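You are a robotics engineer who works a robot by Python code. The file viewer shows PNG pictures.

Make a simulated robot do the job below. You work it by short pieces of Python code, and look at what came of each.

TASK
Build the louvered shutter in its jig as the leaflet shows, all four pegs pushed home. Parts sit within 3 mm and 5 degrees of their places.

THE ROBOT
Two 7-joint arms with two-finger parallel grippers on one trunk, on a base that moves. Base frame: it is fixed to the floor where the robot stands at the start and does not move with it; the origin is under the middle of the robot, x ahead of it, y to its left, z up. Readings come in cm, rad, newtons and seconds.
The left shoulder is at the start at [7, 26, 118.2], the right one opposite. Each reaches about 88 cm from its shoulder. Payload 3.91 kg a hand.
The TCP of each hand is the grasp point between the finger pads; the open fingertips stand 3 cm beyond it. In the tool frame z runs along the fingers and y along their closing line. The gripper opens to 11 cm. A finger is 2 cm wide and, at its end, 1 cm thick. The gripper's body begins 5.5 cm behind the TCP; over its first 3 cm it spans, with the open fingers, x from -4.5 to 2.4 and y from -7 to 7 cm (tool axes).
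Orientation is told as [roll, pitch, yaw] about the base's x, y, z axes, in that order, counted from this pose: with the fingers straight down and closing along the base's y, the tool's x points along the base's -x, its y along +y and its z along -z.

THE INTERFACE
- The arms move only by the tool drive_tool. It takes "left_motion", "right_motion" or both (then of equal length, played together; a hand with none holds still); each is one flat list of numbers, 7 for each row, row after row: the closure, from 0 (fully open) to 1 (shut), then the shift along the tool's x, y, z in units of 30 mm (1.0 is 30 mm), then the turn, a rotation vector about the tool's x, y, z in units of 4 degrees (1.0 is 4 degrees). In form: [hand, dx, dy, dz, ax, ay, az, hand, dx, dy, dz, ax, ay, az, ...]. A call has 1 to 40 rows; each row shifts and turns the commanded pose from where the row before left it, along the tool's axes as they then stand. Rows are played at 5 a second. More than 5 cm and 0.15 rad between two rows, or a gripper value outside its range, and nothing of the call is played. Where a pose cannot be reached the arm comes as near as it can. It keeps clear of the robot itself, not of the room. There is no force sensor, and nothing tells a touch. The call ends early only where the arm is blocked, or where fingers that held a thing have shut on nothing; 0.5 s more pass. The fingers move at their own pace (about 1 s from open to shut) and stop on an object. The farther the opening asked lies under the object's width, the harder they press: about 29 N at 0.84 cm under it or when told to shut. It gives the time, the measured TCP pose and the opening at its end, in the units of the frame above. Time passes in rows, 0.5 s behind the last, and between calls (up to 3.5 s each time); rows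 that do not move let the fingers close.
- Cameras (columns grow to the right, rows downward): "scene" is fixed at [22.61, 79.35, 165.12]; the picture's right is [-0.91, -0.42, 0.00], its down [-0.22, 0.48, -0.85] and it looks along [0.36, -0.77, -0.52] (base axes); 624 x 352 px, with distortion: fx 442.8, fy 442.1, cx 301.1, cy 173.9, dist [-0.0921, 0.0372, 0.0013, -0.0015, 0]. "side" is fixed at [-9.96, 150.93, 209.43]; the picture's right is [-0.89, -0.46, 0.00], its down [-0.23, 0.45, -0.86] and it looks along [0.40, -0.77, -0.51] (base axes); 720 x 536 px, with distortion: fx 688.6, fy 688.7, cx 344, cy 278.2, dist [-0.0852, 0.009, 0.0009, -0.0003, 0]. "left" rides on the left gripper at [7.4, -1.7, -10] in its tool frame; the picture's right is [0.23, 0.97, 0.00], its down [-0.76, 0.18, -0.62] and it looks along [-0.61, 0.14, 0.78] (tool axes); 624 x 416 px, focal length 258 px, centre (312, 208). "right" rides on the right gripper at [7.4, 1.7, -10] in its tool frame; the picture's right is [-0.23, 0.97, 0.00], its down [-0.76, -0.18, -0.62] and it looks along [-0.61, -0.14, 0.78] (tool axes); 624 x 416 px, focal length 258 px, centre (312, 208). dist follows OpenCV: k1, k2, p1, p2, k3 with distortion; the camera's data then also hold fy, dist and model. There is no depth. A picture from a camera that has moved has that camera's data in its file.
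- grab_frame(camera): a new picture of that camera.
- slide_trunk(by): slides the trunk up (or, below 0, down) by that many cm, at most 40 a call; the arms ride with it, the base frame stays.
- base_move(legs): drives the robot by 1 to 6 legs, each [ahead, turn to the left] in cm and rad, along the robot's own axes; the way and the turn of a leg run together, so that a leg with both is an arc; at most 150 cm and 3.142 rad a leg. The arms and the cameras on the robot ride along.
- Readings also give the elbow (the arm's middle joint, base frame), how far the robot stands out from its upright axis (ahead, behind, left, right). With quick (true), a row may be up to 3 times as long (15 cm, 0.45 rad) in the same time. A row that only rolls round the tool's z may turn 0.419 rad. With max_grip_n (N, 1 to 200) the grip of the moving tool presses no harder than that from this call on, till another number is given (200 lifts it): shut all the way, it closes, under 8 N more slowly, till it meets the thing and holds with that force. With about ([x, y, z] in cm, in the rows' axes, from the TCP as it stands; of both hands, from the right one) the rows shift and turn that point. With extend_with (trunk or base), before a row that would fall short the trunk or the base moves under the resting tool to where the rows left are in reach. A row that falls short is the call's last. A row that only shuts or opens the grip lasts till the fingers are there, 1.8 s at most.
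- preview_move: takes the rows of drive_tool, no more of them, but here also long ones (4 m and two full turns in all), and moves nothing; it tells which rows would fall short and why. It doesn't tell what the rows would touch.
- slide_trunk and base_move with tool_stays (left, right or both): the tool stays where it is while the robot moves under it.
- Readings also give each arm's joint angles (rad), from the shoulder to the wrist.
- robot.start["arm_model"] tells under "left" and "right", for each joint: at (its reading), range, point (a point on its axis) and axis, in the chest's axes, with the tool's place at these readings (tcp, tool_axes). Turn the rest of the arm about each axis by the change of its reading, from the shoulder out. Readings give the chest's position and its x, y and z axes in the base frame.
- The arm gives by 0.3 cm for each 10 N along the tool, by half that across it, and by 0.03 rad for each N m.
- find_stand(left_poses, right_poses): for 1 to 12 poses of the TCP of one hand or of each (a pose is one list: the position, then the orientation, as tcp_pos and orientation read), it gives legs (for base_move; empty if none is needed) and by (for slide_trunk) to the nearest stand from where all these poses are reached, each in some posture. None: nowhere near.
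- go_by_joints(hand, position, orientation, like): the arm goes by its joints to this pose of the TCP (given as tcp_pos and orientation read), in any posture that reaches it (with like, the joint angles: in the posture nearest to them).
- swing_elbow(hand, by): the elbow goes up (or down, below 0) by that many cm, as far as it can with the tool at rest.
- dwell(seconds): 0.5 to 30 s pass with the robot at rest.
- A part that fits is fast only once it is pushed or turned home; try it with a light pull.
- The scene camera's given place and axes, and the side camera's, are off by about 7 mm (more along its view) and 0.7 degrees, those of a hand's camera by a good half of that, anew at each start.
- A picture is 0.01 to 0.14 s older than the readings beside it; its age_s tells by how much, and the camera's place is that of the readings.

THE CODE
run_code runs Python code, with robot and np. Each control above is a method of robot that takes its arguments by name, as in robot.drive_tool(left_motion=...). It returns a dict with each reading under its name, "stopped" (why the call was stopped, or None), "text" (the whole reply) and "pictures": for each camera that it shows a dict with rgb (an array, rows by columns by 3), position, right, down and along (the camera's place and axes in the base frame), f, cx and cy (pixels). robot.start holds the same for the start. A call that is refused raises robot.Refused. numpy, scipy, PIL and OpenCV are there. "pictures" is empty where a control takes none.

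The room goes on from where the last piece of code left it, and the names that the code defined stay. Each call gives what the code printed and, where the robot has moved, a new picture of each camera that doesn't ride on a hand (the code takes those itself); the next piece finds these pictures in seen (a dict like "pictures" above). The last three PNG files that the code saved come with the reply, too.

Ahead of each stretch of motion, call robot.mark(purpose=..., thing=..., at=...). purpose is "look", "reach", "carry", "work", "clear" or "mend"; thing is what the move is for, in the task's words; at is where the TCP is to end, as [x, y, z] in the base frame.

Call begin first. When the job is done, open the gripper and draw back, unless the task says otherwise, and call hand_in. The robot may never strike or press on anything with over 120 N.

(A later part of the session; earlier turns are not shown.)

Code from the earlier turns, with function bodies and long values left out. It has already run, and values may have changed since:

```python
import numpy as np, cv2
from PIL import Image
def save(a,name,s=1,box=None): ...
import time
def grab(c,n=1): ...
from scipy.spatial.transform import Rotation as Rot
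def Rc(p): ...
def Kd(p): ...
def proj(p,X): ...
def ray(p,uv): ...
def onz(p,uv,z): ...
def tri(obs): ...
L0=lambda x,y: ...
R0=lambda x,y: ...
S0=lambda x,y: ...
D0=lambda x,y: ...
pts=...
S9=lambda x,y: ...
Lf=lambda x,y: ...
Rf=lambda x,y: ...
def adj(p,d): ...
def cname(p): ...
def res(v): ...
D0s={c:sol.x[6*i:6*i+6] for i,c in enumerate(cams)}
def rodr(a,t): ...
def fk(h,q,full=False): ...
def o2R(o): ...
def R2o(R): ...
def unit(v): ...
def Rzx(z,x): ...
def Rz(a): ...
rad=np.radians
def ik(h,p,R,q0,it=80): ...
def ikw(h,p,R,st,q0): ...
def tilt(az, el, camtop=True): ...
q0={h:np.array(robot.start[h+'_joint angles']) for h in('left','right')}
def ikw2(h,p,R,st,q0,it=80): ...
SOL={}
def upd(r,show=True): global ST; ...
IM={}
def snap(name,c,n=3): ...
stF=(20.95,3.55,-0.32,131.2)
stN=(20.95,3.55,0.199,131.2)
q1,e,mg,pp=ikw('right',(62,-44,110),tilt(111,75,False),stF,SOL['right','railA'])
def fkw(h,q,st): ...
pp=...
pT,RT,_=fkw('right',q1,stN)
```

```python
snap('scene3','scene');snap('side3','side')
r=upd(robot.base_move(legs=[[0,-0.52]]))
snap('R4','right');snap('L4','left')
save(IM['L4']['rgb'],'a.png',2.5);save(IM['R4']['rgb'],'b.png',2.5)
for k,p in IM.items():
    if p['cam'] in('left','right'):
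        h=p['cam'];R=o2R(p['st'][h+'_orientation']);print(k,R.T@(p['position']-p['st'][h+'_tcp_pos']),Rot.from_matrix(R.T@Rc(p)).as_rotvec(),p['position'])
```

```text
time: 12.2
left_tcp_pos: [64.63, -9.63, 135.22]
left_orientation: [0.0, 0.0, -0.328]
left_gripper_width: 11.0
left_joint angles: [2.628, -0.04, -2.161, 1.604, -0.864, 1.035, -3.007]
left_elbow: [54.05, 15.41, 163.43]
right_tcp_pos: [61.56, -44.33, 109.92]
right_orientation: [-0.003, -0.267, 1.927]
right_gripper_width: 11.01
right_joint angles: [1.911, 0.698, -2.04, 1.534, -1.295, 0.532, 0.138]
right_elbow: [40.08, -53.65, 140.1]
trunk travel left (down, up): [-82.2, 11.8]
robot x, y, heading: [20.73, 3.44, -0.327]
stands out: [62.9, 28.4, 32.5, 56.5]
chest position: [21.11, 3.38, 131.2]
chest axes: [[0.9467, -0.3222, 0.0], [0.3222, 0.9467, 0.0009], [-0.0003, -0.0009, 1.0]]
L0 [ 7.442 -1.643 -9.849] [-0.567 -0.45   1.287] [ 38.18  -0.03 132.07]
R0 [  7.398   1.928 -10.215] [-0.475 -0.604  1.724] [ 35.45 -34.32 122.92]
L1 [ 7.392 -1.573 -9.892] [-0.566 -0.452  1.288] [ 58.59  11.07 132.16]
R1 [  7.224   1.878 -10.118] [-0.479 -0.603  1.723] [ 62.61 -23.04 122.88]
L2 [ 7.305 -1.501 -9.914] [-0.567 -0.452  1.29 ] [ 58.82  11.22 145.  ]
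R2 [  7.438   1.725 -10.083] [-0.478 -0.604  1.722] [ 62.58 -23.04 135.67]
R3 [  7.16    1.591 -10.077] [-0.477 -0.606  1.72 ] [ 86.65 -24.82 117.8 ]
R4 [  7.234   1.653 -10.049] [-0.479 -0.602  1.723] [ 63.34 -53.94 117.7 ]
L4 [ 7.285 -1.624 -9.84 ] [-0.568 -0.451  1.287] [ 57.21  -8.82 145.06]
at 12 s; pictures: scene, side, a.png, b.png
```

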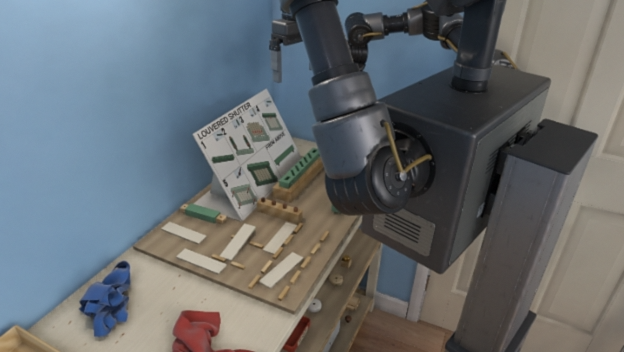

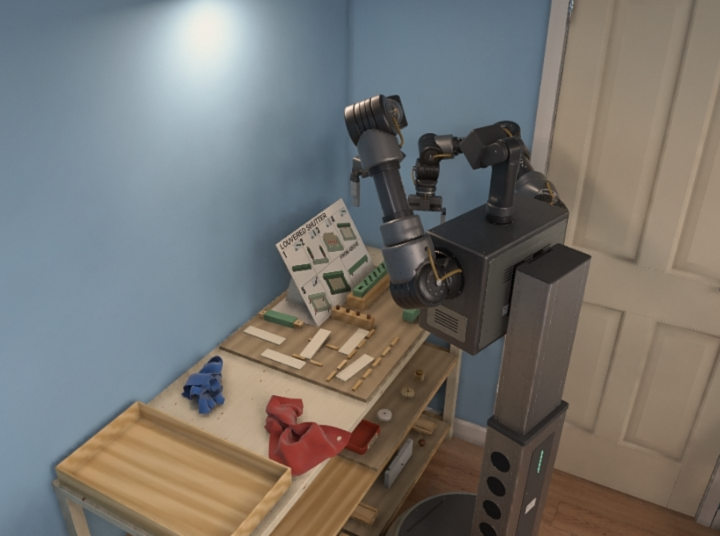

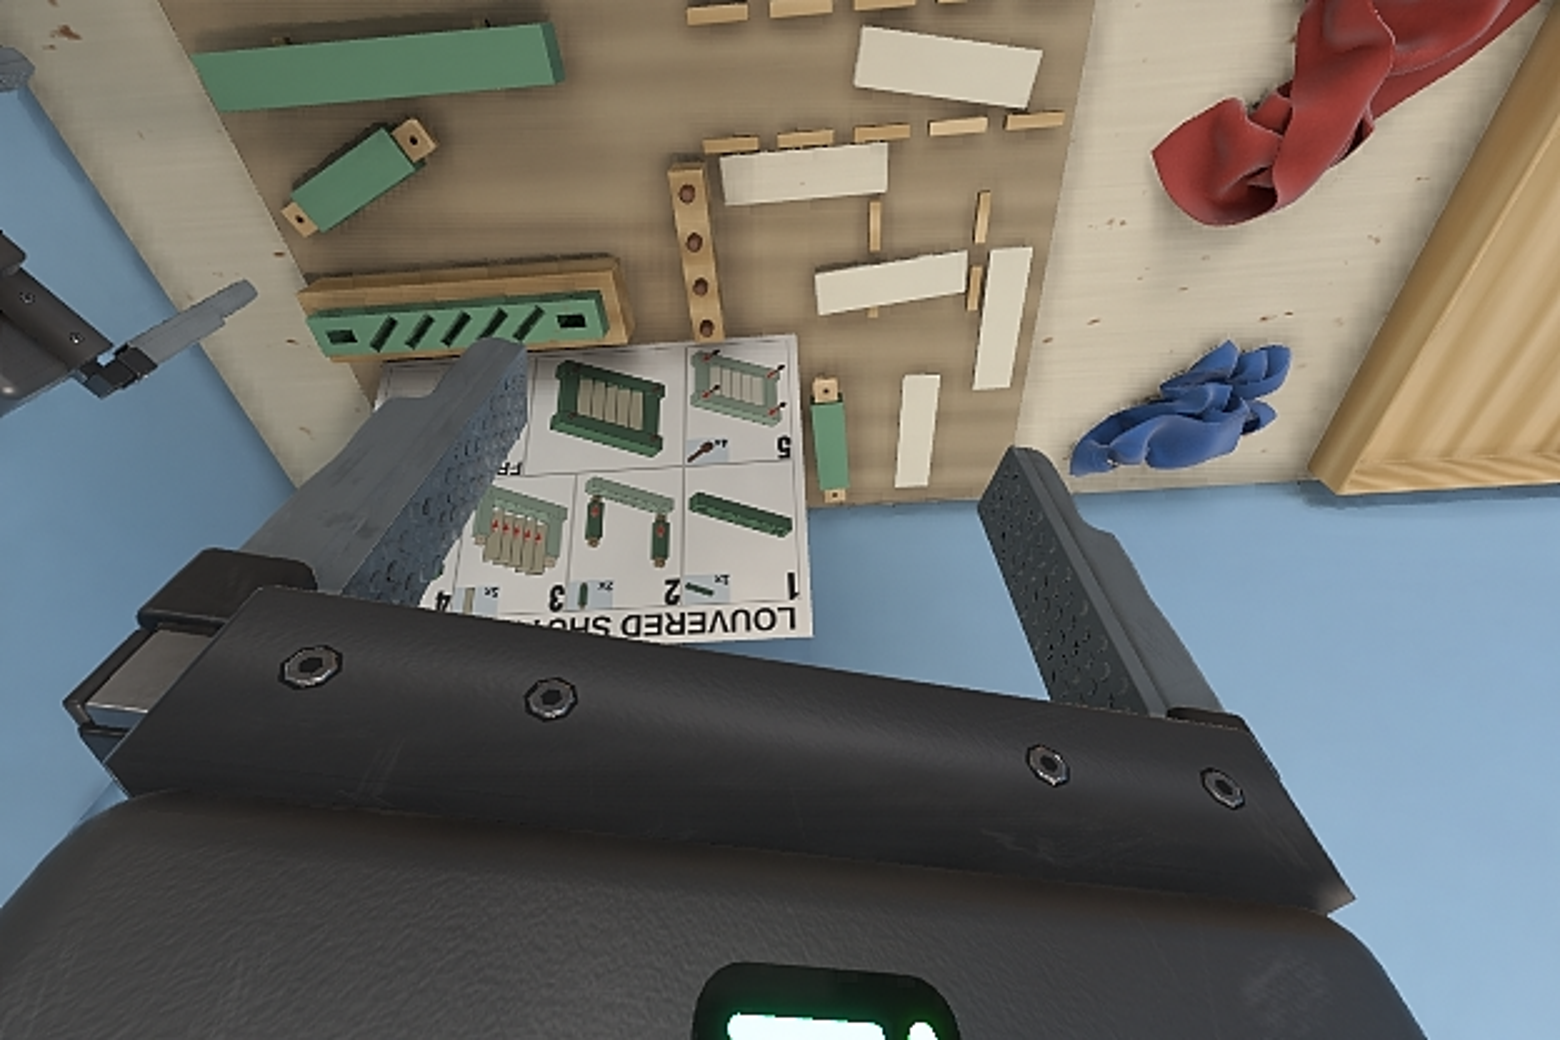

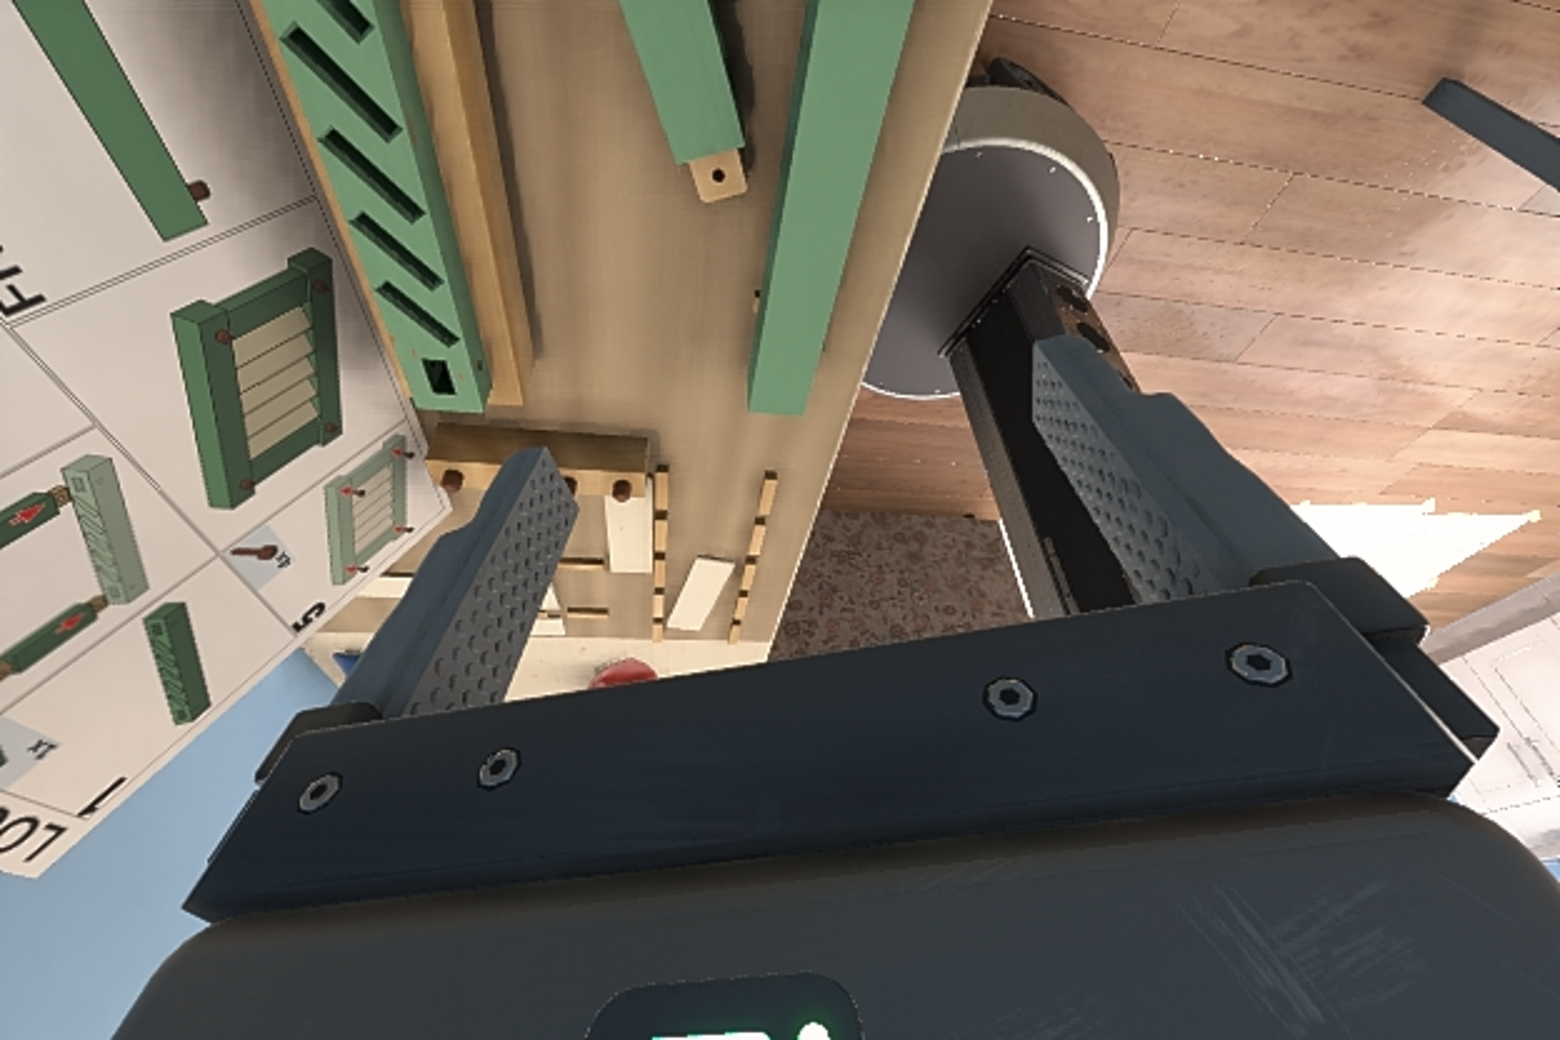

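```python
lib=r'''
PR={};PRI={};OBJ={};OBS={}
def setp(n,v,s):
    v=np.atleast_1d(np.array(v,float)); PR[n]=v.copy(); PRI[n]=(v.copy(),np.broadcast_to(np.array(s,float),v.shape).copy())
def rv(w):
    t=np.linalg.norm(w); return np.eye(3) if t<1e-12 else rodr(np.array(w)/t,t)
def orth(R): U,_,Vt=np.linalg.svd(R); return U@Vt
MP={'left':np.array([7.37,-1.7,-10.]),'right':np.array([7.37,1.7,-10.])}
MR={'left':rv([-0.567,-0.4513,1.288]),'right':rv([-0.4776,-0.6038,1.7224])}
def regimg(k):
    p=IM[k];h=p['cam']
    p['img']=cv2.GaussianBlur(p['rgb'].astype(np.float32),(0,0),0.6)
    if h in MP:
        R1=o2R(p['st'][h+'_orientation']); R2=orth(Rc(p))@MR[h].T
        p['R0']=orth(R1+R2); p['pc']=p['position']-p['R0']@MP[h]; p['p0']=(np.array(p['st'][h+'_tcp_pos'])+p['pc'])/2
        setp('n_'+k,np.zeros(6),[.07]*3+[.0012]*3)
def tcpof(k):
    p=IM[k];n=PR['n_'+k]; return p['p0']+n[:3],p['R0']@rv(n[3:])
def camof(k):
    p=IM[k];h=p['cam'];m=PR['m_'+h]
    if h in MP:
        t,R=tcpof(k); Rr=R@MR[h]@rv(m[3:6])
        return dict(position=t+R@(MP[h]+m[:3]),right=Rr[:,0],down=Rr[:,1],along=Rr[:,2],f=p['f']+m[6],cx=p['cx']+m[7],cy=p['cy']+m[8])
    return adj(p,m)
def camdeps(k): return ['m_'+IM[k]['cam']]+(['n_'+k] if IM[k]['cam'] in MP else [])
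E3=np.eye(3)
_be=[]
for i in range(3):
    j,l=(i+1)%3,(i+2)%3
    for sj in(-1,1):
        for sl in(-1,1): _be.append([sj*E3[j]+sl*E3[l]-E3[i],sj*E3[j]+sl*E3[l]+E3[i],sj*E3[j],sl*E3[l]])
_be=np.array(_be)
def boxE(c,d):
    e=_be.copy(); e[:,:2]=e[:,:2]*np.array(d)/2+c; return e
def polyE(pts_,n):
    a=np.array(pts_,float); n=np.broadcast_to(np.array(n,float),a.shape); return np.stack([a,np.roll(a,-1,0),n,n],1)
_a=np.arange(12)*np.pi/6
def circE(c,r,u,v,n): return polyE(np.array(c)+r/np.cos(np.pi/12)*(np.outer(np.cos(_a),u)+np.outer(np.sin(_a),v)),n)
_q=np.array([[-1,-1],[1,-1],[1,1],[-1,1]])/2
def rectE(c,u,v,n): return polyE(np.array(c)+np.outer(_q[:,0],u)+np.outer(_q[:,1],v),n)
def g_stile(s):
    L,W,H,my,mw,mt,pit,ang,sl,sw,hz,hr=PR['d_stile']
    n=[0,0,s]; bx=[(np.array([0,0,-s*H/2]),(W,L,H))]; e=[boxE(*bx[0])]
    d=np.array([-np.sin(ang),np.cos(ang),0]); m=np.array([np.cos(ang),np.sin(ang),0])
    for y in(-my,my):
        e.append(rectE([0,y,0],[mt,0,0],[0,mw,0],n))
        for x in(-1,1): e.append(circE([x*W/2,y,-s*hz],hr,E3[1],E3[2],[x,0,0]))
    for i in range(-2,3): e.append(rectE([0,i*pit,0],d*sl,m*sw,n))
    return np.concatenate(e),bx
def g_rail():
    L,W,T,tl,tw,tt,hz,hr=PR['d_rail']
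    bx=[(np.zeros(3),(T,W,L))]; e=[boxE(*bx[0])]
    for s in(-1,1):
        b=(np.array([0,0,s*(L+tl)/2]),(tt,tw,tl)); bx.append(b); ee=boxE(*b); e.append(ee[(ee[:,2,2]*s>=0)&(ee[:,3,2]*s>=0)])
        for x in(-1,1): e.append(circE([x*tt/2,0,s*(L/2+hz)],hr,E3[1],E3[2],[x,0,0]))
    return np.concatenate(e),bx
def g_box(n):
    def g():
        b=(np.zeros(3),PR[n][:3]); return boxE(*b),[b]
    return g
def addobj(name,geom,pose,deps,imgs,fit=True):
    OBJ[name]=dict(geom=geom,pose=pose,deps=deps,imgs=list(imgs),fit=fit,live=True)
def fingerboxes(t,R,w):
    out=[]
    for s in(-1,1):
        out+=[(t+R@[0,s*(w/2+.55),1.2],R,(2.2,1.2,3.8)),(t+R@[0,s*(w/2+.95),-2.7],R,(2.4,2.0,6.6)),(t+R@[0,s*(w/2+.9),-5],R,(2.9,2.9,2.4))]
    return out
def occluders(k):
    out=[]
    for o in OBJ.values():
        if k in o['imgs']:
            p,R=o['pose'](k)
            out+=[(p+R@c,R,d) for c,d in o['geom']()[1]]
    st=IM[k]['st']
    for h in MP:
        if h==IM[k]['cam']: t,R=tcpof(k)
        else:
            t,R=np.array(st[h+'_tcp_pos']),o2R(st[h+'_orientation']); out+=[(t+R@[-1,0,-8.5],R,(7.4,12.5,6.5)),(t+R@[0,0,-17],R,(8,8,12)),(t+R@(MP[h]+[.5,0,-1]),R,(5,5,5))]
        out+=fingerboxes(t,R,st[h+'_gripper_width'])
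    return out
def hidden(c,X,occ):
    hid=np.zeros(len(X),bool)
    for p,R,d in occ:
        o=R.T@(c-p); v=(X-c)@R; hd=np.abs(np.array(d))/2-0.015
        v=np.where(abs(v)<1e-9,1e-9,v); t1=(-hd-o)/v;t2=(hd-o)/v
        tn=np.minimum(t1,t2).max(1); tf=np.maximum(t1,t2).min(1)
        hid|=(tn<tf)&(tn<1)&(tf>0)
    return hid
MASK={}
for h,pl in(('left',[(0,905),(110,795),(55,700),(135,605),(205,543),(315,560),(325,590),(1245,708),(1360,895),(1430,1040),(0,1040)]),('right',[(100,1040),(175,905),(295,700),(380,700),(1245,580),(1250,560),(1360,550),(1430,620),(1505,730),(1455,790),(1560,880),(1560,1040)])):
    m=np.zeros((416,624),np.uint8); cv2.fillPoly(m,[np.int32(np.array(pl)/2.5)],1); MASK[h]=cv2.dilate(m,np.ones((5,5),np.uint8))>0
def wedges(name,k):
    o=OBJ[name]; p,R=o['pose'](k); e=o['geom']()[0]@R.T; e[:,:2]+=p; return e
def samples(name,k,occ,step=2.5,trim=1.5):
    cam=camof(k); e=wedges(name,k); c=cam['position']
    v=c-(e[:,0]+e[:,1])/2; v/=np.linalg.norm(v,axis=1)[:,None]
    vis=(np.maximum((v*e[:,2]).sum(1),(v*e[:,3]).sum(1))>0.12)&((e[:,0]-c)@cam['along']>1)&((e[:,1]-c)@cam['along']>1)
    a=proj(cam,e[:,0]);b=proj(cam,e[:,1]); ln=np.linalg.norm(b-a,axis=1)
    I=[];T=[]
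    for i in np.where(vis)[0]:
        n=int(min(150,max(1,(ln[i]-2*trim)//step))); tr=min(.5,trim/max(ln[i],1e-6))
        I+=[i]*n; T+=list(tr+(1-2*tr)*(np.arange(n)+.5)/n)
    I=np.array(I,int);T=np.array(T)
    if not len(I): return I,T,np.zeros((0,2)),np.zeros((0,2))
    X=e[I,0]*(1-T[:,None])+e[I,1]*T[:,None]; uv=proj(cam,X); Hh,Ww=IM[k]['img'].shape[:2]
    ok=(uv[:,0]>3)&(uv[:,0]<Ww-3)&(uv[:,1]>3)&(uv[:,1]<Hh-3)&~hidden(c,X,occ)
    if IM[k]['cam'] in MASK: ok&=~MASK[IM[k]['cam']][np.clip(uv[:,1].astype(int),0,415),np.clip(uv[:,0].astype(int),0,623)]
    d=(b-a)[I]/ln[I,None]
    return I[ok],T[ok],uv[ok],np.c_[-d[:,1],d[:,0]][ok]
from scipy.spatial import cKDTree
def measure(imgs,names=None,rng=2.0,thr=4,sep=2.2):
    for k in imgs:
        occ=occluders(k); S={n:samples(n,k,occ) for n,o in OBJ.items() if k in o['imgs']}
        if not S: continue
        au=np.concatenate([s[2] for s in S.values()]); an=np.concatenate([s[3] for s in S.values()]); tree=cKDTree(au)
        for n,(I,T,uv,nr) in S.items():
            if not OBJ[n]['fit'] or (names and n not in names): continue
            OBS.pop((n,k),None)
            if len(I)<3: continue
            lo=np.full(len(I),-rng);hi=np.full(len(I),rng);ok=np.ones(len(I),bool)
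            for i,nb in enumerate(tree.query_ball_point(uv,2*rng+1)):
                dd=au[nb]-uv[i]; dn=dd@nr[i]; dt=abs(dd@[nr[i][1],-nr[i][0]]); dn=dn[(abs(an[nb]@nr[i])>.93)&(dt<2.5)&(abs(dn)>.12)]
                if len(dn):
                    if abs(dn).min()<sep: ok[i]=abs(dn).min()<0.5 or rng>2.6
                    dn=dn[abs(dn)>=sep]
                    if (dn>0).any(): hi[i]=min(rng,dn[dn>0].min()/2)
                    if (dn<0).any(): lo[i]=max(-rng,dn[dn<0].max()/2)
            s=np.arange(-rng-.5,rng+.51,.125); g=(uv[:,None]+s[None,:,None]*nr[:,None]-.5).astype(np.float32)
            pr=cv2.remap(IM[k]['img'],g[...,0],g[...,1],cv2.INTER_CUBIC,borderMode=cv2.BORDER_REPLICATE)
            gr=np.linalg.norm(pr[:,8:]-pr[:,:-8],axis=2); s=s[4:-4]
            pk=np.zeros_like(gr); pk[:,1:-1]=gr[:,1:-1]*((gr[:,1:-1]>=gr[:,2:])&(gr[:,1:-1]>=gr[:,:-2]))
            pk*=(s>=lo[:,None])&(s<=hi[:,None]); j=(pk*np.exp(-.5*(s/rng)**2)).argmax(1); mx=pk[np.arange(len(I)),j]; ok&=mx>thr*1.7
            if ok.sum()<3: continue
            cnt=np.bincount(I[ok])[I[ok]]
            OBS[n,k]=dict(I=I[ok],T=T[ok],m=(uv+s[j,None]*nr)[ok],n=nr[ok],sig=np.sqrt((0.2**2+cnt*0.1**2)*(1+(15/mx[ok])**2)))
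def bres(n,k):
    ob=OBS[n,k]; e=wedges(n,k); T=ob['T'][:,None]
    return ((proj(camof(k),e[ob['I'],0]*(1-T)+e[ob['I'],1]*T)-ob['m'])*ob['n']).sum(1)
PTS=[]  # (deps, residual function)
SD={}
def solve(free=None,it=2):
    free=list(PR) if free is None else list(free)
    off={};N=0
    for f in free: off[f]=N;N+=len(PR[f])
    blocks=[(list(dict.fromkeys(OBJ[n]['deps']+camdeps(k))),(lambda n=n,k=k:bres(n,k)),OBS[n,k]['sig'],.45) for n,k in OBS]+[(d,f,s,1e3) for d,f,s in PTS]
    for _ in range(it):
        A=np.zeros((N,N));b=np.zeros(N);rr=[]
        for f in free:
            i=off[f]+np.arange(len(PR[f])); w=1/PRI[f][1]**2; A[i,i]+=w; b[i]+=w*(PR[f]-PRI[f][0])
        for deps,fn,sig,cc in blocks:
            deps=[d for d in deps if d in off]
            if not deps: continue
            r=fn(); rr+=list(r); J=[];ix=[]
            for d in deps:
                for j in range(len(PR[d])):
                    if PRI[d][1][j]<1e-5: continue
                    PR[d][j]+=1e-5; J.append((fn()-r)/1e-5); PR[d][j]-=1e-5; ix.append(off[d]+j)
            if not J: continue
            J=np.array(J); w=1/sig**2/(1+(r/max(cc,1.5*np.median(abs(r))))**2)
            A[np.ix_(ix,ix)]+=(J*w)@J.T; b[ix]+=J@(w*r)
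        C=np.linalg.inv(A); dx=-C@b
        for f in free: i=off[f]+np.arange(len(PR[f])); PR[f]+=dx[i]; SD[f]=np.sqrt(C[i,i])
    return len(rr),round(float(np.median(np.abs(rr))),3)
def overlay(k,fn,s=2.5,box=None,draw=True,gain=1):
    Hh,Ww=IM[k]['rgb'].shape[:2]; box=box or (0,0,Ww,Hh)
    im=np.array(Image.fromarray(np.clip(IM[k]['rgb']*gain,0,255).astype(np.uint8)).crop(box).resize((int((box[2]-box[0])*s),int((box[3]-box[1])*s)),Image.BICUBIC))
    if draw:
        occ=occluders(k)
        for n,o in OBJ.items():
            if k in o['imgs']:
                for u in (samples(n,k,occ,1.5,0)[2]-box[:2])*s: cv2.circle(im,(int(u[0]),int(u[1])),1,(255,0,0),-1)
    if fn: Image.fromarray(im).save(fn)
    return im
def show(*ns):
    for n in ns: print(n,PR[n],'+-',SD.get(n))
'''
open('lib1.py','w').write(lib); exec(lib)
for c in('scene','side'): setp('m_'+c,np.zeros(6),[.45,.45,.9,.008,.008,.008]); PR['m_'+c][:]=D0s[c]
for c in MP: setp('m_'+c,np.zeros(9),[.3]*3+[.005]*3+[.3,.4,.4]); PR['m_'+c][3:6]=D0s[c][3:]; PR['m_'+c][:3]=MR[c]@D0s[c][:3]
for k in IM: regimg(k)
def Z(k,s,x0,y0): return lambda x,y:(k,np.array([x0+x/s,y0+y/s]))
a=Z('R1',7,70,0);b=Z('R1',6,330,10);c=Z('L1',6,30,0);r2=Z('R2',2.5,0,0);r3=Z('R3',2.5,0,0);r4=Z('R4',2.5,0,0);l4=Z('L4',2.5,0,0)
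nm={'left':'L0','right':'R0','scene':'scene0','side':'side0'}
MPT={k:[(nm[p['cam']],uv) for p,uv in o] for k,o in pts.items()}
more={'railA_h1':[a(736,79),r2(525,23),r4(718,176),l4(414,141)],'railA_h2':[a(153,435),r2(358,121),l4(299,219),('R0',R0(261,639)[1])],
'mort_r':[a(325,998),r2(401,278),l4(341,337)],'mort_l':[a(1414,996),r2(702,277),r4(438,377),l4(571,320)],
'slot1':[a(529,999)],'slot3':[a(870,999),r4(372,177)],'slot5':[a(1212,999),r4(418,315)],'jig_nl':[a(1611,783)],'jig_nr':[a(120,782)],
'bot_tl_f':[a(1546,1079)],'bot_tl_n':[a(1535,903)],'top_nl':[r3(1217,241),r4(804,414),l4(541,24)],'top_fl':[r3(1188,205),r4(751,412),l4(554,83)],'top_nr':[l4(191,54)],'top_fr':[l4(222,112)],
'railB_h1':[b(475,1077),c(777,811),r2(979,388),l4(826,391)],'railB_h2':[l4(835,495)],
'peg1':[b(199,334),r3(944,243)],'peg2':[b(178,535),r3(893,196)],'peg3':[b(159,709),r3(835,142)],'peg4':[b(143,860),r3(766,80)],
's2a':[b(901,381),c(1103,306),r3(723,381),l4(886,191)],'s2b':[b(280,390),r3(870,220),l4(726,205)],'s2c':[b(303,189),r3(916,258),l4(719,157)],'s2d':[b(970,185),c(1134,157),r3(758,403),l4(887,143)],
's3a':[b(556,673),c(797,432),r3(696,270),l4(815,273)],'s3b':[c(792,566),r3(637,234),l4(819,314)],'s3c':[c(1281,735),l4(963,291)],'s3d':[b(1115,624),c(1309,625),r3(594,410),l4(967,252)],
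's4a':[b(1199,625),c(1379,659),l4(989,250)],'s4b':[b(1351,626),c(1491,711),l4(1032,248)],'s4c':[c(1351,1056),r3(345,370),l4(1009,387)],'s4d':[c(1249,1018),r3(358,331),l4(973,389)],
's5a':[l4(903,376)],'s5b':[c(1162,931),r3(414,304),l4(940,375)],'s5c':[b(706,1379),c(1068,1219),l4(927,486)],'s5d':[b(601,1375),l4(895,487)],
's1c':[b(1543,91),c(1559,307),r3(698,493),l4(1026,107)],'s1d':[c(1637,176),r3(728,514),l4(1042,51)],'s1a':[r3(863,433),l4(862,27)],'s1b':[r3(834,406),l4(854,84)],
'leaf_bl':[b(414,876),c(724,588),r2(955,319),l4(796,335)],'leaf_tl':[c(88,1567),l4(812,636),r4(38,878)]}
for k,v in more.items(): MPT[k]=MPT.get(k,[])+v
for n,o in MPT.items():
    setp('X_'+n,tri([(camof(k),uv) for k,uv in o])[0],30)
    for k,uv in o: PTS.append((['X_'+n]+camdeps(k),(lambda n=n,k=k,uv=uv:proj(camof(k),PR['X_'+n])[0]-uv),0.45))
print(solve(it=4)); show('m_left','m_right','m_scene','m_side')
for n in MPT: print(n,PR['X_'+n],end='; ')
for k in IM:
    if 'n_'+k in PR: show('n_'+k)
```

```text
(534, 0.148)
m_left [ 0.429  0.221  0.035 -0.006 -0.002 -0.001 -0.029  0.135 -0.045] +- [0.116 0.121 0.204 0.002 0.002 0.002 0.285 0.34  0.351]
m_right [ 0.102 -0.01   0.096  0.003 -0.002  0.001  0.024  0.065  0.108] +- [0.085 0.075 0.199 0.002 0.002 0.001 0.289 0.328 0.355]
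m_scene [-0.103  0.207 -1.744  0.008  0.004 -0.008] +- [0.244 0.274 0.274 0.002 0.002 0.002]
m_side [-0.102 -0.28   0.205  0.003  0.002 -0.004] +- [0.332 0.349 0.439 0.002 0.001 0.002]
board_nl [53.265 14.885 83.116]; board_nr [ 51.247 -54.732  83.309]; top_nl [ 56.471 -25.626  87.507]; top_fl [ 59.834 -25.672  87.659]; top_nr [ 55.568 -51.397  87.689]; top_fr [ 59.114 -51.492  87.693]; top_hole_l [ 56.316 -28.115  85.492]; railA_h1 [ 62.597 -38.973  85.431]; bot_hole_r [ 74.512 -50.095  88.723]; mort_r [ 76.183 -49.968  90.143]; mort_l [ 76.884 -29.112  89.97 ]; slot1 [ 76.347 -46.118  90.032]; slot2 [ 76.26  -42.574  90.242]; slot3 [ 76.598 -39.591  89.971]; slot4 [ 76.584 -36.172  90.118]; slot5 [ 76.797 -33.004  89.989]; s1a [58.967 -2.539 84.036]; s1b [62.57  -3.309 84.03 ]; s1c [65.489 10.4   83.981]; s1d [61.9   11.169 84.087]; s2a [70.483 -0.766 84.109]; s2b [ 70.22  -14.75   84.193]; s3a [76.572 -7.428 85.362]; s3b [80.243 -7.302 85.462]; s3c [79.858  6.646 84.104]; s3d [76.278  6.593 84.043]; s4a [76.38   8.781 83.928]; s4b [76.448 12.451 84.033]; s4c [90.431 12.081 84.186]; s4d [90.364  8.369 84.191]; s5a [88.142  1.059 84.18 ]; s5b [88.283  4.739 84.078]; s5c [102.336   4.112  84.197]; s5d [102.07    0.371  84.232]; railB_h1 [88.334 -7.082 85.427]; railB_h2 [101.753  -6.726  85.347]; peg4 [ 79.663 -17.677  88.174]; peg3 [ 75.909 -17.587  88.227]; peg2 [ 72.146 -17.444  88.172]; peg1 [ 68.366 -17.331  88.157]; leaf_bl [82.563 -9.584 84.132]; leaf_tl [ 97.449  -9.987 110.087]; leaf_tr [ 95.676 -50.786 110.628]; board_fl [105.413  13.045  82.978]; bench_nr [ 49.827 -69.881  81.987]; bot_tl_f [ 78.547 -26.681  90.2  ]; bot_tl_n [ 75.099 -26.587  90.103]; jig_nl [ 73.637 -25.215  87.87 ]; jig_nr [ 72.816 -53.767  87.575]; knot [ 53.115 -64.378  82.158]; white [ 61.647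 -18.905  48.667]; wood [ 59.038 -33.739  48.581]; brass [ 59.046 -43.801  50.773]; redspot [53.426 30.912 81.862]; railA_h2 [ 67.34  -51.501  85.423]; s2c [ 66.447 -14.69   84.069]; s2d [66.9   -0.582 83.918]; n_L0 [ 0.025 -0.079 -0.043  0.    -0.002  0.   ] +- [0.056 0.056 0.057 0.001 0.001 0.001]
n_R0 [-0.     0.05  -0.02  -0.     0.001  0.   ] +- [0.056 0.056 0.055 0.001 0.001 0.001]
n_L1 [-0.041  0.018 -0.02   0.     0.001 -0.   ] +- [0.056 0.057 0.058 0.001 0.001 0.001]
n_R1 [-0.025 -0.027 -0.031 -0.     0.     0.   ] +- [0.052 0.053 0.046 0.001 0.001 0.001]
n_L2 [0. 0. 0. 0. 0. 0.] +- [0.07  0.07  0.07  0.001 0.001 0.001]
n_R2 [ 0.022 -0.022  0.011  0.    -0.    -0.   ] +- [0.056 0.056 0.06  0.001 0.001 0.001]
n_R3 [-0.022 -0.014  0.049 -0.    -0.    -0.001] +- [0.059 0.06  0.051 0.001 0.001 0.001]
n_R4 [ 0.029 -0.    -0.012  0.    -0.     0.001] +- [0.057 0.06  0.055 0.001 0.001 0.001]
n_L4 [ 0.01   0.065  0.061 -0.001  0.     0.   ] +- [0.057 0.057 0.057 0.001 0.001 0.001]
at 12 s; pictures: none, as the robot has not moved
```

```python
X=lambda n:PR['X_'+n]
allk=[k for k in IM if k not in('scene3','side3')]
setp('yaw',-0.031,.1); setp('zb',83.35,1)
setp('d_stile',[26,3.5,3.6,10.45,2.35,1.2,3.27,0.785,3.9,1.0,1.3,.28],[.5]*7+[.1]+[.3]*4)
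setp('d_rail',[10.9,3.1,2.5,2.3,2.2,1.1,1.3,.28],.4); setp('d_slat',[.5,3.65,14.05],.3); setp('d_ridge',[.9,4,.8],.3)
setp('d_jig',[5.6,28.4,4.4],.5); setp('d_hold',[15,2.4,3.7],.5); setp('d_board',[52,69.6,1.3],1)
setp('p_bot',[76.55,-39.55,90.05,-.033],[1,1,1,.1]); setp('p_top',[57.75,-38.55,84.1,-.031],[1,1,1,.1])
addobj('bot',lambda:g_stile(1),lambda k:(PR['p_bot'][:3],Rz(PR['p_bot'][3])),['d_stile','p_bot'],allk)
addobj('top',lambda:g_stile(-1),lambda k:(np.r_[PR['p_top'][:2],PR['zb']+PR['d_ridge'][2]],Rz(PR['p_top'][3])),['d_stile','p_top','zb','d_ridge'],allk)
def Rflat(a,t=0): return Rzx([np.cos(a)*np.cos(t),np.sin(a)*np.cos(t),np.sin(t)],[0,0,1])
def addflat(n,a,b,kind,imgs):
    setp('p_'+n,[*((a+b)/2)[:2],np.arctan2(*(b-a)[1::-1])],[1,1,.2])
    i=2 if kind=='rail' else 0
    addobj(n,g_rail if kind=='rail' else g_box('d_slat'),lambda k:(np.r_[PR['p_'+n][:2],PR['zb']+PR['d_'+kind][i]/2],Rflat(PR['p_'+n][2])),['d_'+kind,'p_'+n,'zb'],imgs)
addflat('railA',X('railA_h1'),X('railA_h2'),'rail',allk); addflat('railB',X('railB_h1'),X('railB_h2'),'rail',allk)
for n in('s1','s4','s5'): addflat(n,(X(n+'a')+X(n+'b'))/2,(X(n+'c')+X(n+'d'))/2,'slat',allk)
addflat('s2',(X('s2b')+X('s2c'))/2,(X('s2a')+X('s2d'))/2,'slat',allk)
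setp('p_s3',[78.25,-.37,84.5,1.595,-.095],[1,1,1,.2,.2])
addobj('s3',g_box('d_slat'),lambda k:(PR['p_s3'][:3],Rflat(*PR['p_s3'][3:])),['d_slat','p_s3'],allk)
def addfix(n,xy,d,rot=0,sg=1):
    setp('p_'+n,xy,1); addobj(n,g_box(d),lambda k:(np.r_[PR['p_'+n],PR['zb']+sg*PR[d][2]/2],Rz(PR['yaw'][0]+rot)),[d,'p_'+n,'zb','yaw'],allk)
addfix('jig',[76.05,-39.55],'d_jig'); addfix('hold',[74.02,-17.5],'d_hold'); addfix('board',[78.25,-20.75],'d_board',0,-1)
c1=camof('R1')
for i,uv in enumerate([b(365,143),b(668,143),b(967,143),b(1270,142)]): addfix('rg%d'%i,onz(c1,uv[1],84.2)[0,:2],'d_ridge')
addfix('rg4',2*PR['p_rg3']-PR['p_rg2'],'d_ridge')
for i,uv in enumerate([b(815,507),b(1222,506),b(1096,759)]): addfix('rg%d'%(i+5),onz(c1,uv[1],84.2)[0,:2],'d_ridge',np.pi/2)
addfix('rg8',PR['p_rg5']+PR['p_rg7']-PR['p_rg6'],'d_ridge',np.pi/2)
for i,uv in enumerate([(868,362),(1004,397),(1135,431),(1261,463),(1380,493)]): addfix('rg%d'%(i+9),onz(camof('L0'),L0(*uv)[1],84.2)[0,:2],'d_ridge')
PTS[:]=[(d,f,1.0) for d,f,s in PTS]
handk=[k for k in allk if IM[k]['cam'] in MP]
t=time.time()
for rg in(3,2.5,2,1.5):
    measure(handk,rng=rg); print(solve(),time.time()-t)
show('m_left','m_right','yaw','zb','d_stile','d_rail','d_slat','d_ridge','d_jig','d_hold','d_board','p_bot','p_top','p_railA','p_railB','p_s1','p_s2','p_s3','p_s4','p_s5','p_hold','p_jig')
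overlay('R1','a.png',7,(70,0,310,170));overlay('R3','b.png',4,(80,0,500,240));overlay('L4','c.png',4,(60,0,460,220))
```

```text
(12221, 0.271) 2.479717493057251
(10047, 0.178) 4.9050750732421875
(10133, 0.147) 7.307368993759155
(10054, 0.139) 9.77455472946167
m_left [ 0.337  0.145  0.032 -0.001  0.001 -0.     0.118  0.525 -0.478] +- [0.08  0.074 0.195 0.001 0.001 0.001 0.239 0.174 0.235]
m_right [ 0.053 -0.039  0.042  0.004  0.    -0.     0.307  0.41   0.141] +- [0.055 0.049 0.189 0.001 0.001 0.001 0.21  0.118 0.226]
yaw [-0.03] +- [0.001]
zb [83.624] +- [0.188]
d_stile [25.88   3.575  3.256 10.458  2.378  1.198  3.301  0.697  3.939  0.886  1.108  0.304] +- [0.04  0.008 0.015 0.017 0.018 0.013 0.006 0.003 0.012 0.006 0.012 0.006]
d_rail [10.946  3.357  2.253  2.344  2.42   1.195  1.212  0.294] +- [0.021 0.009 0.014 0.011 0.009 0.017 0.008 0.003]
d_slat [ 0.551  3.769 14.006] +- [0.009 0.008 0.022]
d_ridge [0.958 4.287 0.82 ] +- [0.004 0.011 0.007]
d_jig [ 5.317 28.667  4.036] +- [0.028 0.046 0.017]
d_hold [14.529  2.779  3.55 ] +- [0.024 0.009 0.014]
d_board [51.729 69.588  1.249] +- [0.079 0.099 0.056]
p_bot [ 76.58  -39.475  89.997  -0.03 ] +- [0.054 0.049 0.187 0.001]
p_top [ 57.797 -38.578  84.1    -0.029] +- [0.05  0.047 1.    0.001]
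p_railA [ 65.021 -45.216  -1.206] +- [0.055 0.052 0.001]
p_railB [95.029 -6.866  0.025] +- [0.066 0.061 0.002]
p_s1 [62.204  3.904  1.362] +- [0.055 0.054 0.002]
p_s2 [68.488 -7.674  1.551] +- [0.048 0.045 0.002]
p_s3 [78.176 -0.345 84.61   1.593 -0.098] +- [0.056 0.054 0.188 0.002 0.003]
p_s4 [83.406 10.419 -0.027] +- [0.068 0.067 0.002]
p_s5 [95.219  2.648 -0.047] +- [0.072 0.069 0.002]
p_hold [ 73.955 -17.481] +- [0.047 0.041]
p_jig [ 75.915 -39.506] +- [0.055 0.051]
at 12 s; pictures: a.png, b.png, c.png
```

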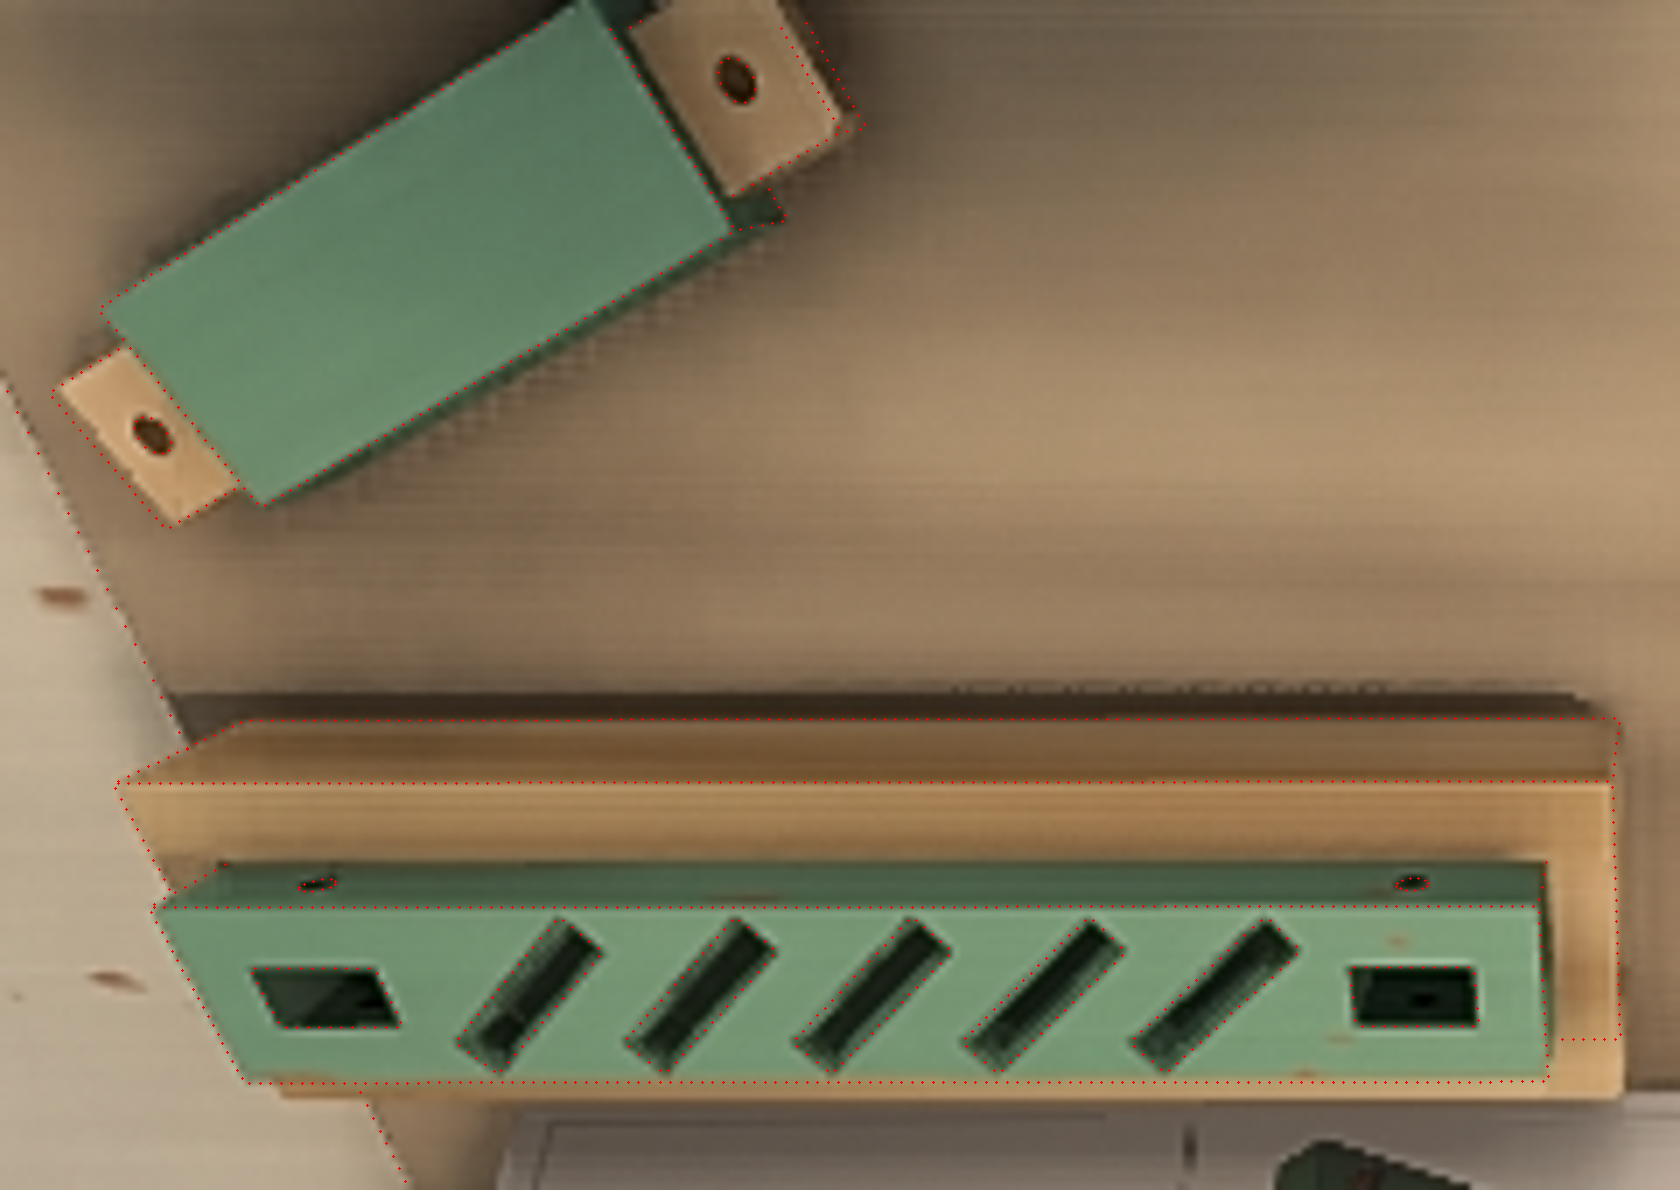

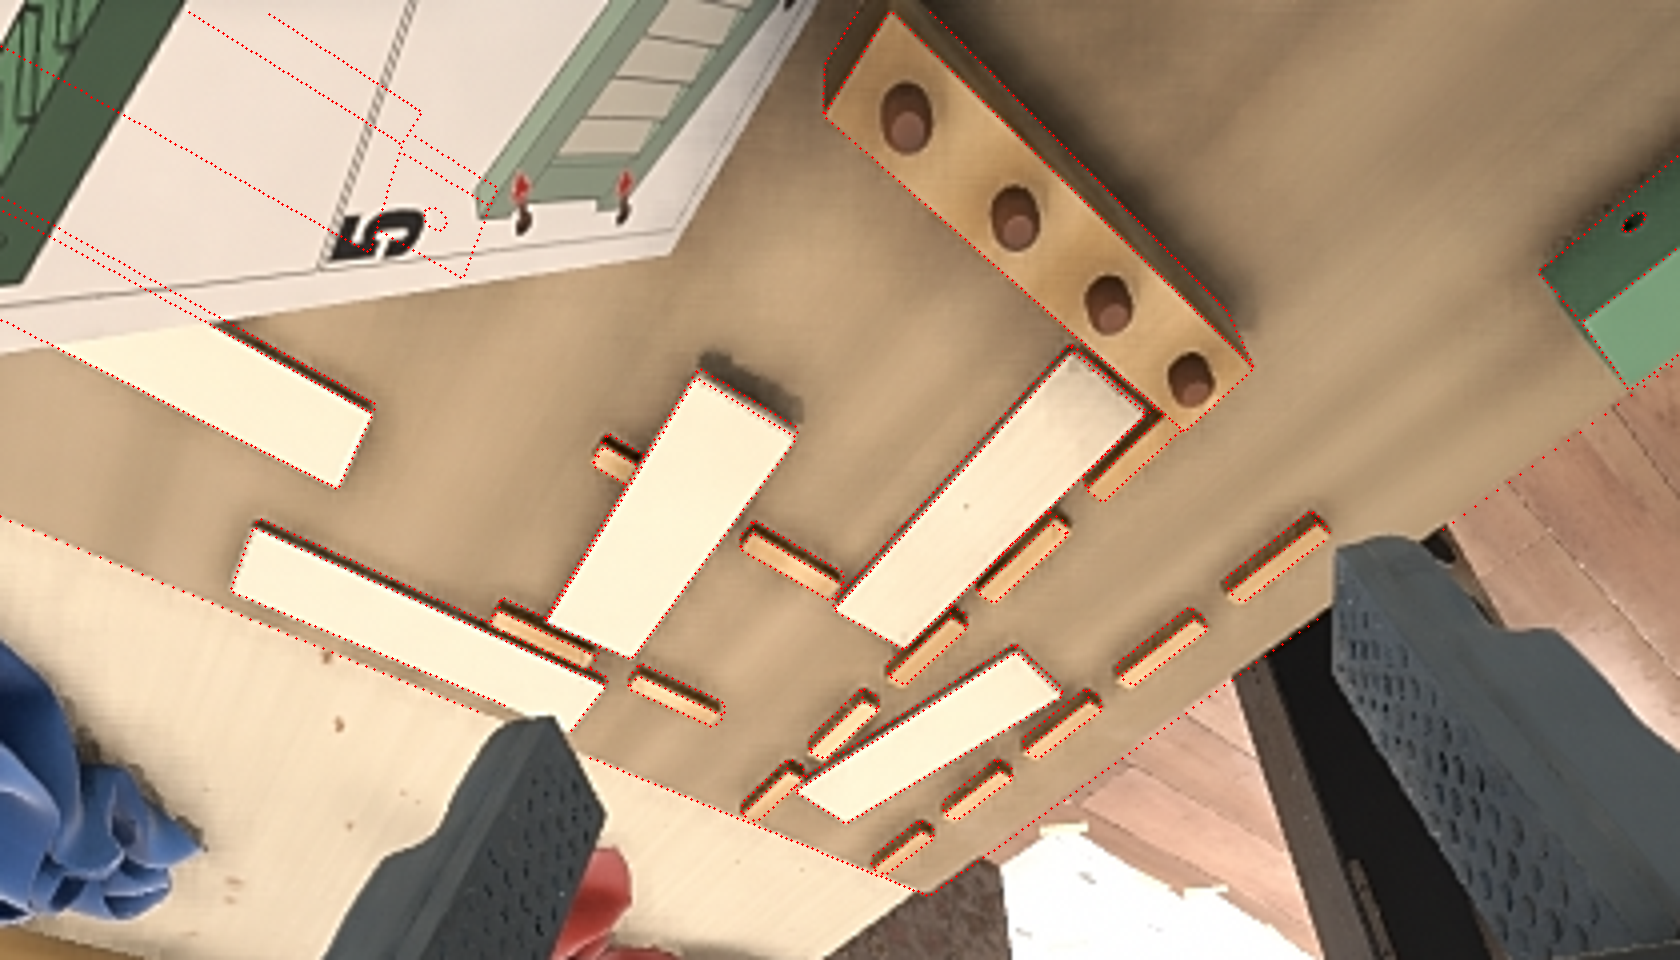

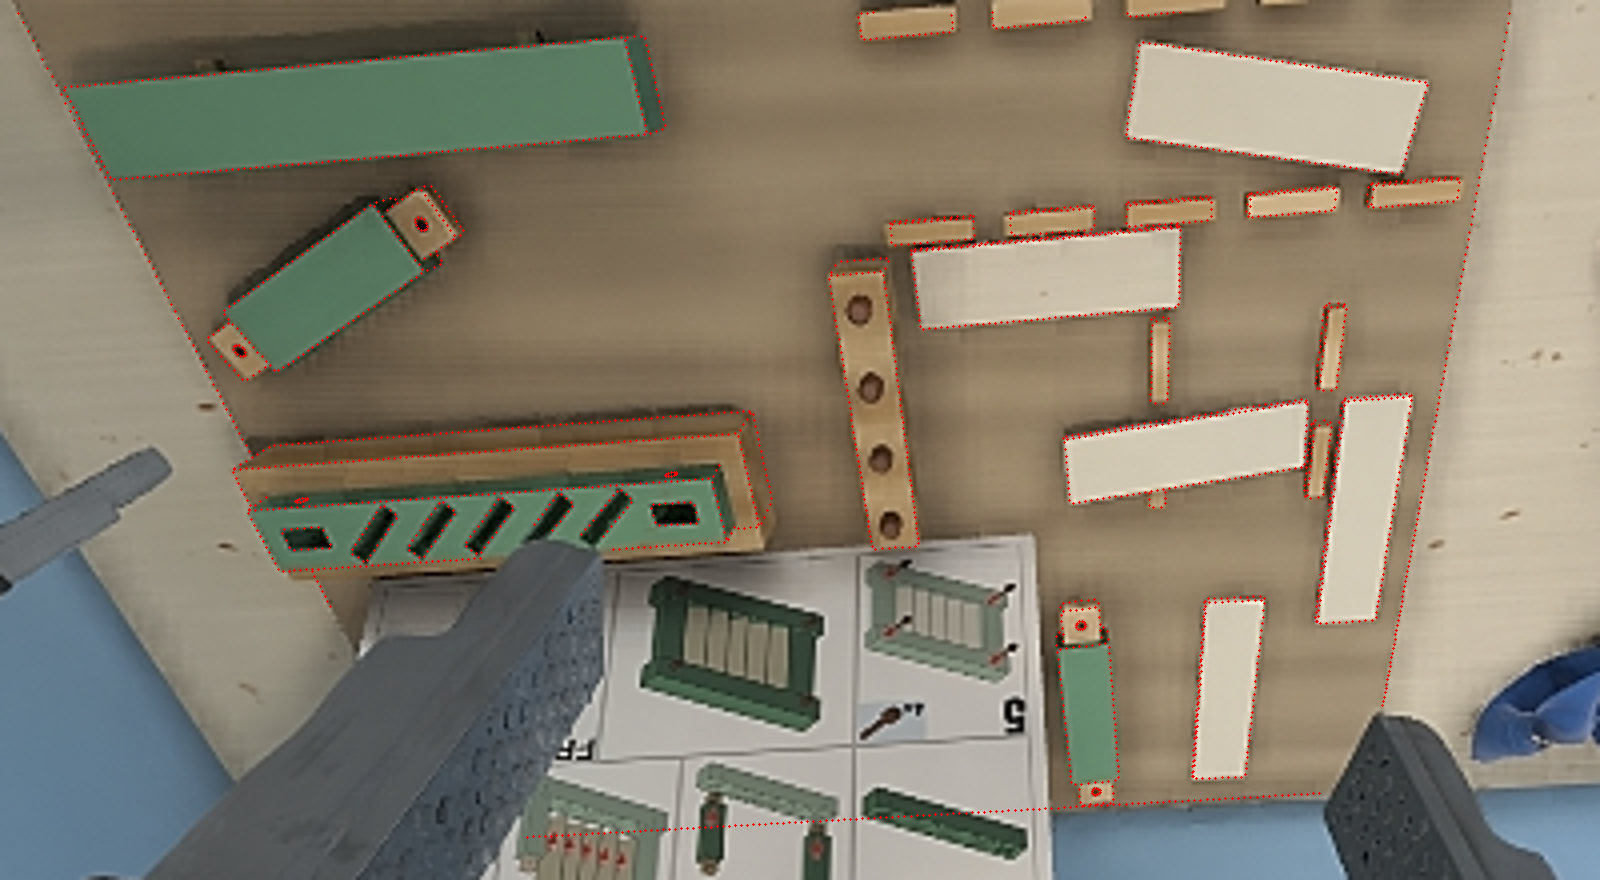

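```python
lb=X('leaf_bl').copy(); lt=X('leaf_tl').copy(); Rl=Rz(-.03)@rv([0,rad(30),0])
addobj('leaf',lambda:(boxE(np.zeros(3),(.3,42,30)),[(np.zeros(3),(.3,42.4,30))]),lambda k:((lb+lt)/2+Rl@[.15,-21,0],Rl),[],allk,fit=False)
PR['d_jig'][0]=6.6; PR['p_jig'][0]=76.56; PRI['d_jig'][0][0]=6.6
for rg in(2,1.5):
    measure(handk,rng=rg); print(solve())
def crops(items,fn,cols=2):
    ims=[overlay(k,None,s,b,d,g) for k,s,b,d,g in items]
    h=max(i.shape[0] for i in ims);w=max(i.shape[1] for i in ims); rows=(len(ims)+cols-1)//cols
    o=np.zeros((h*rows,w*cols,3),np.uint8)
    for j,i in enumerate(ims): o[j//cols*h:j//cols*h+i.shape[0],j%cols*w:j%cols*w+i.shape[1]]=i
    Image.fromarray(o).save(fn)
crops([('R1',10,(170,160,250,240),0,1.3),('R1',10,(395,120,475,200),0,1.8),('L1',10,(150,120,230,200),0,1.4),('L1',10,(375,160,455,240),0,1.6)],'a.png')
for k,bs in(('R1',[(170,160),(395,120)]),('L1',[(150,120),(375,160)])):
    t_,R_=tcpof(k)
    for y,bb in zip((-5.5,5.5),bs): print(k,y,((proj(camof(k),[t_+R_@[x,y,3] for x in(1,-1)])-bb)*10).round().ravel())
show('m_left','m_right','zb')
```

```text
(9673, 0.141)
(9836, 0.133)
R1 -5.5 [488. 174. 630. 439.]
R1 5.5 [175. 165. 172. 491.]
L1 -5.5 [613. 179. 617. 499.]
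L1 5.5 [280. 178. 142. 439.]
m_left [ 0.356  0.148  0.03  -0.002  0.     0.001  0.095  0.514 -0.569] +- [0.08  0.075 0.195 0.001 0.001 0.001 0.239 0.181 0.236]
m_right [ 0.128 -0.071  0.071  0.004  0.     0.001  0.452  0.308 -0.073] +- [0.056 0.05  0.189 0.001 0.001 0.001 0.216 0.144 0.229]
zb [83.566] +- [0.189]
at 12 s; pictures: a.png
```

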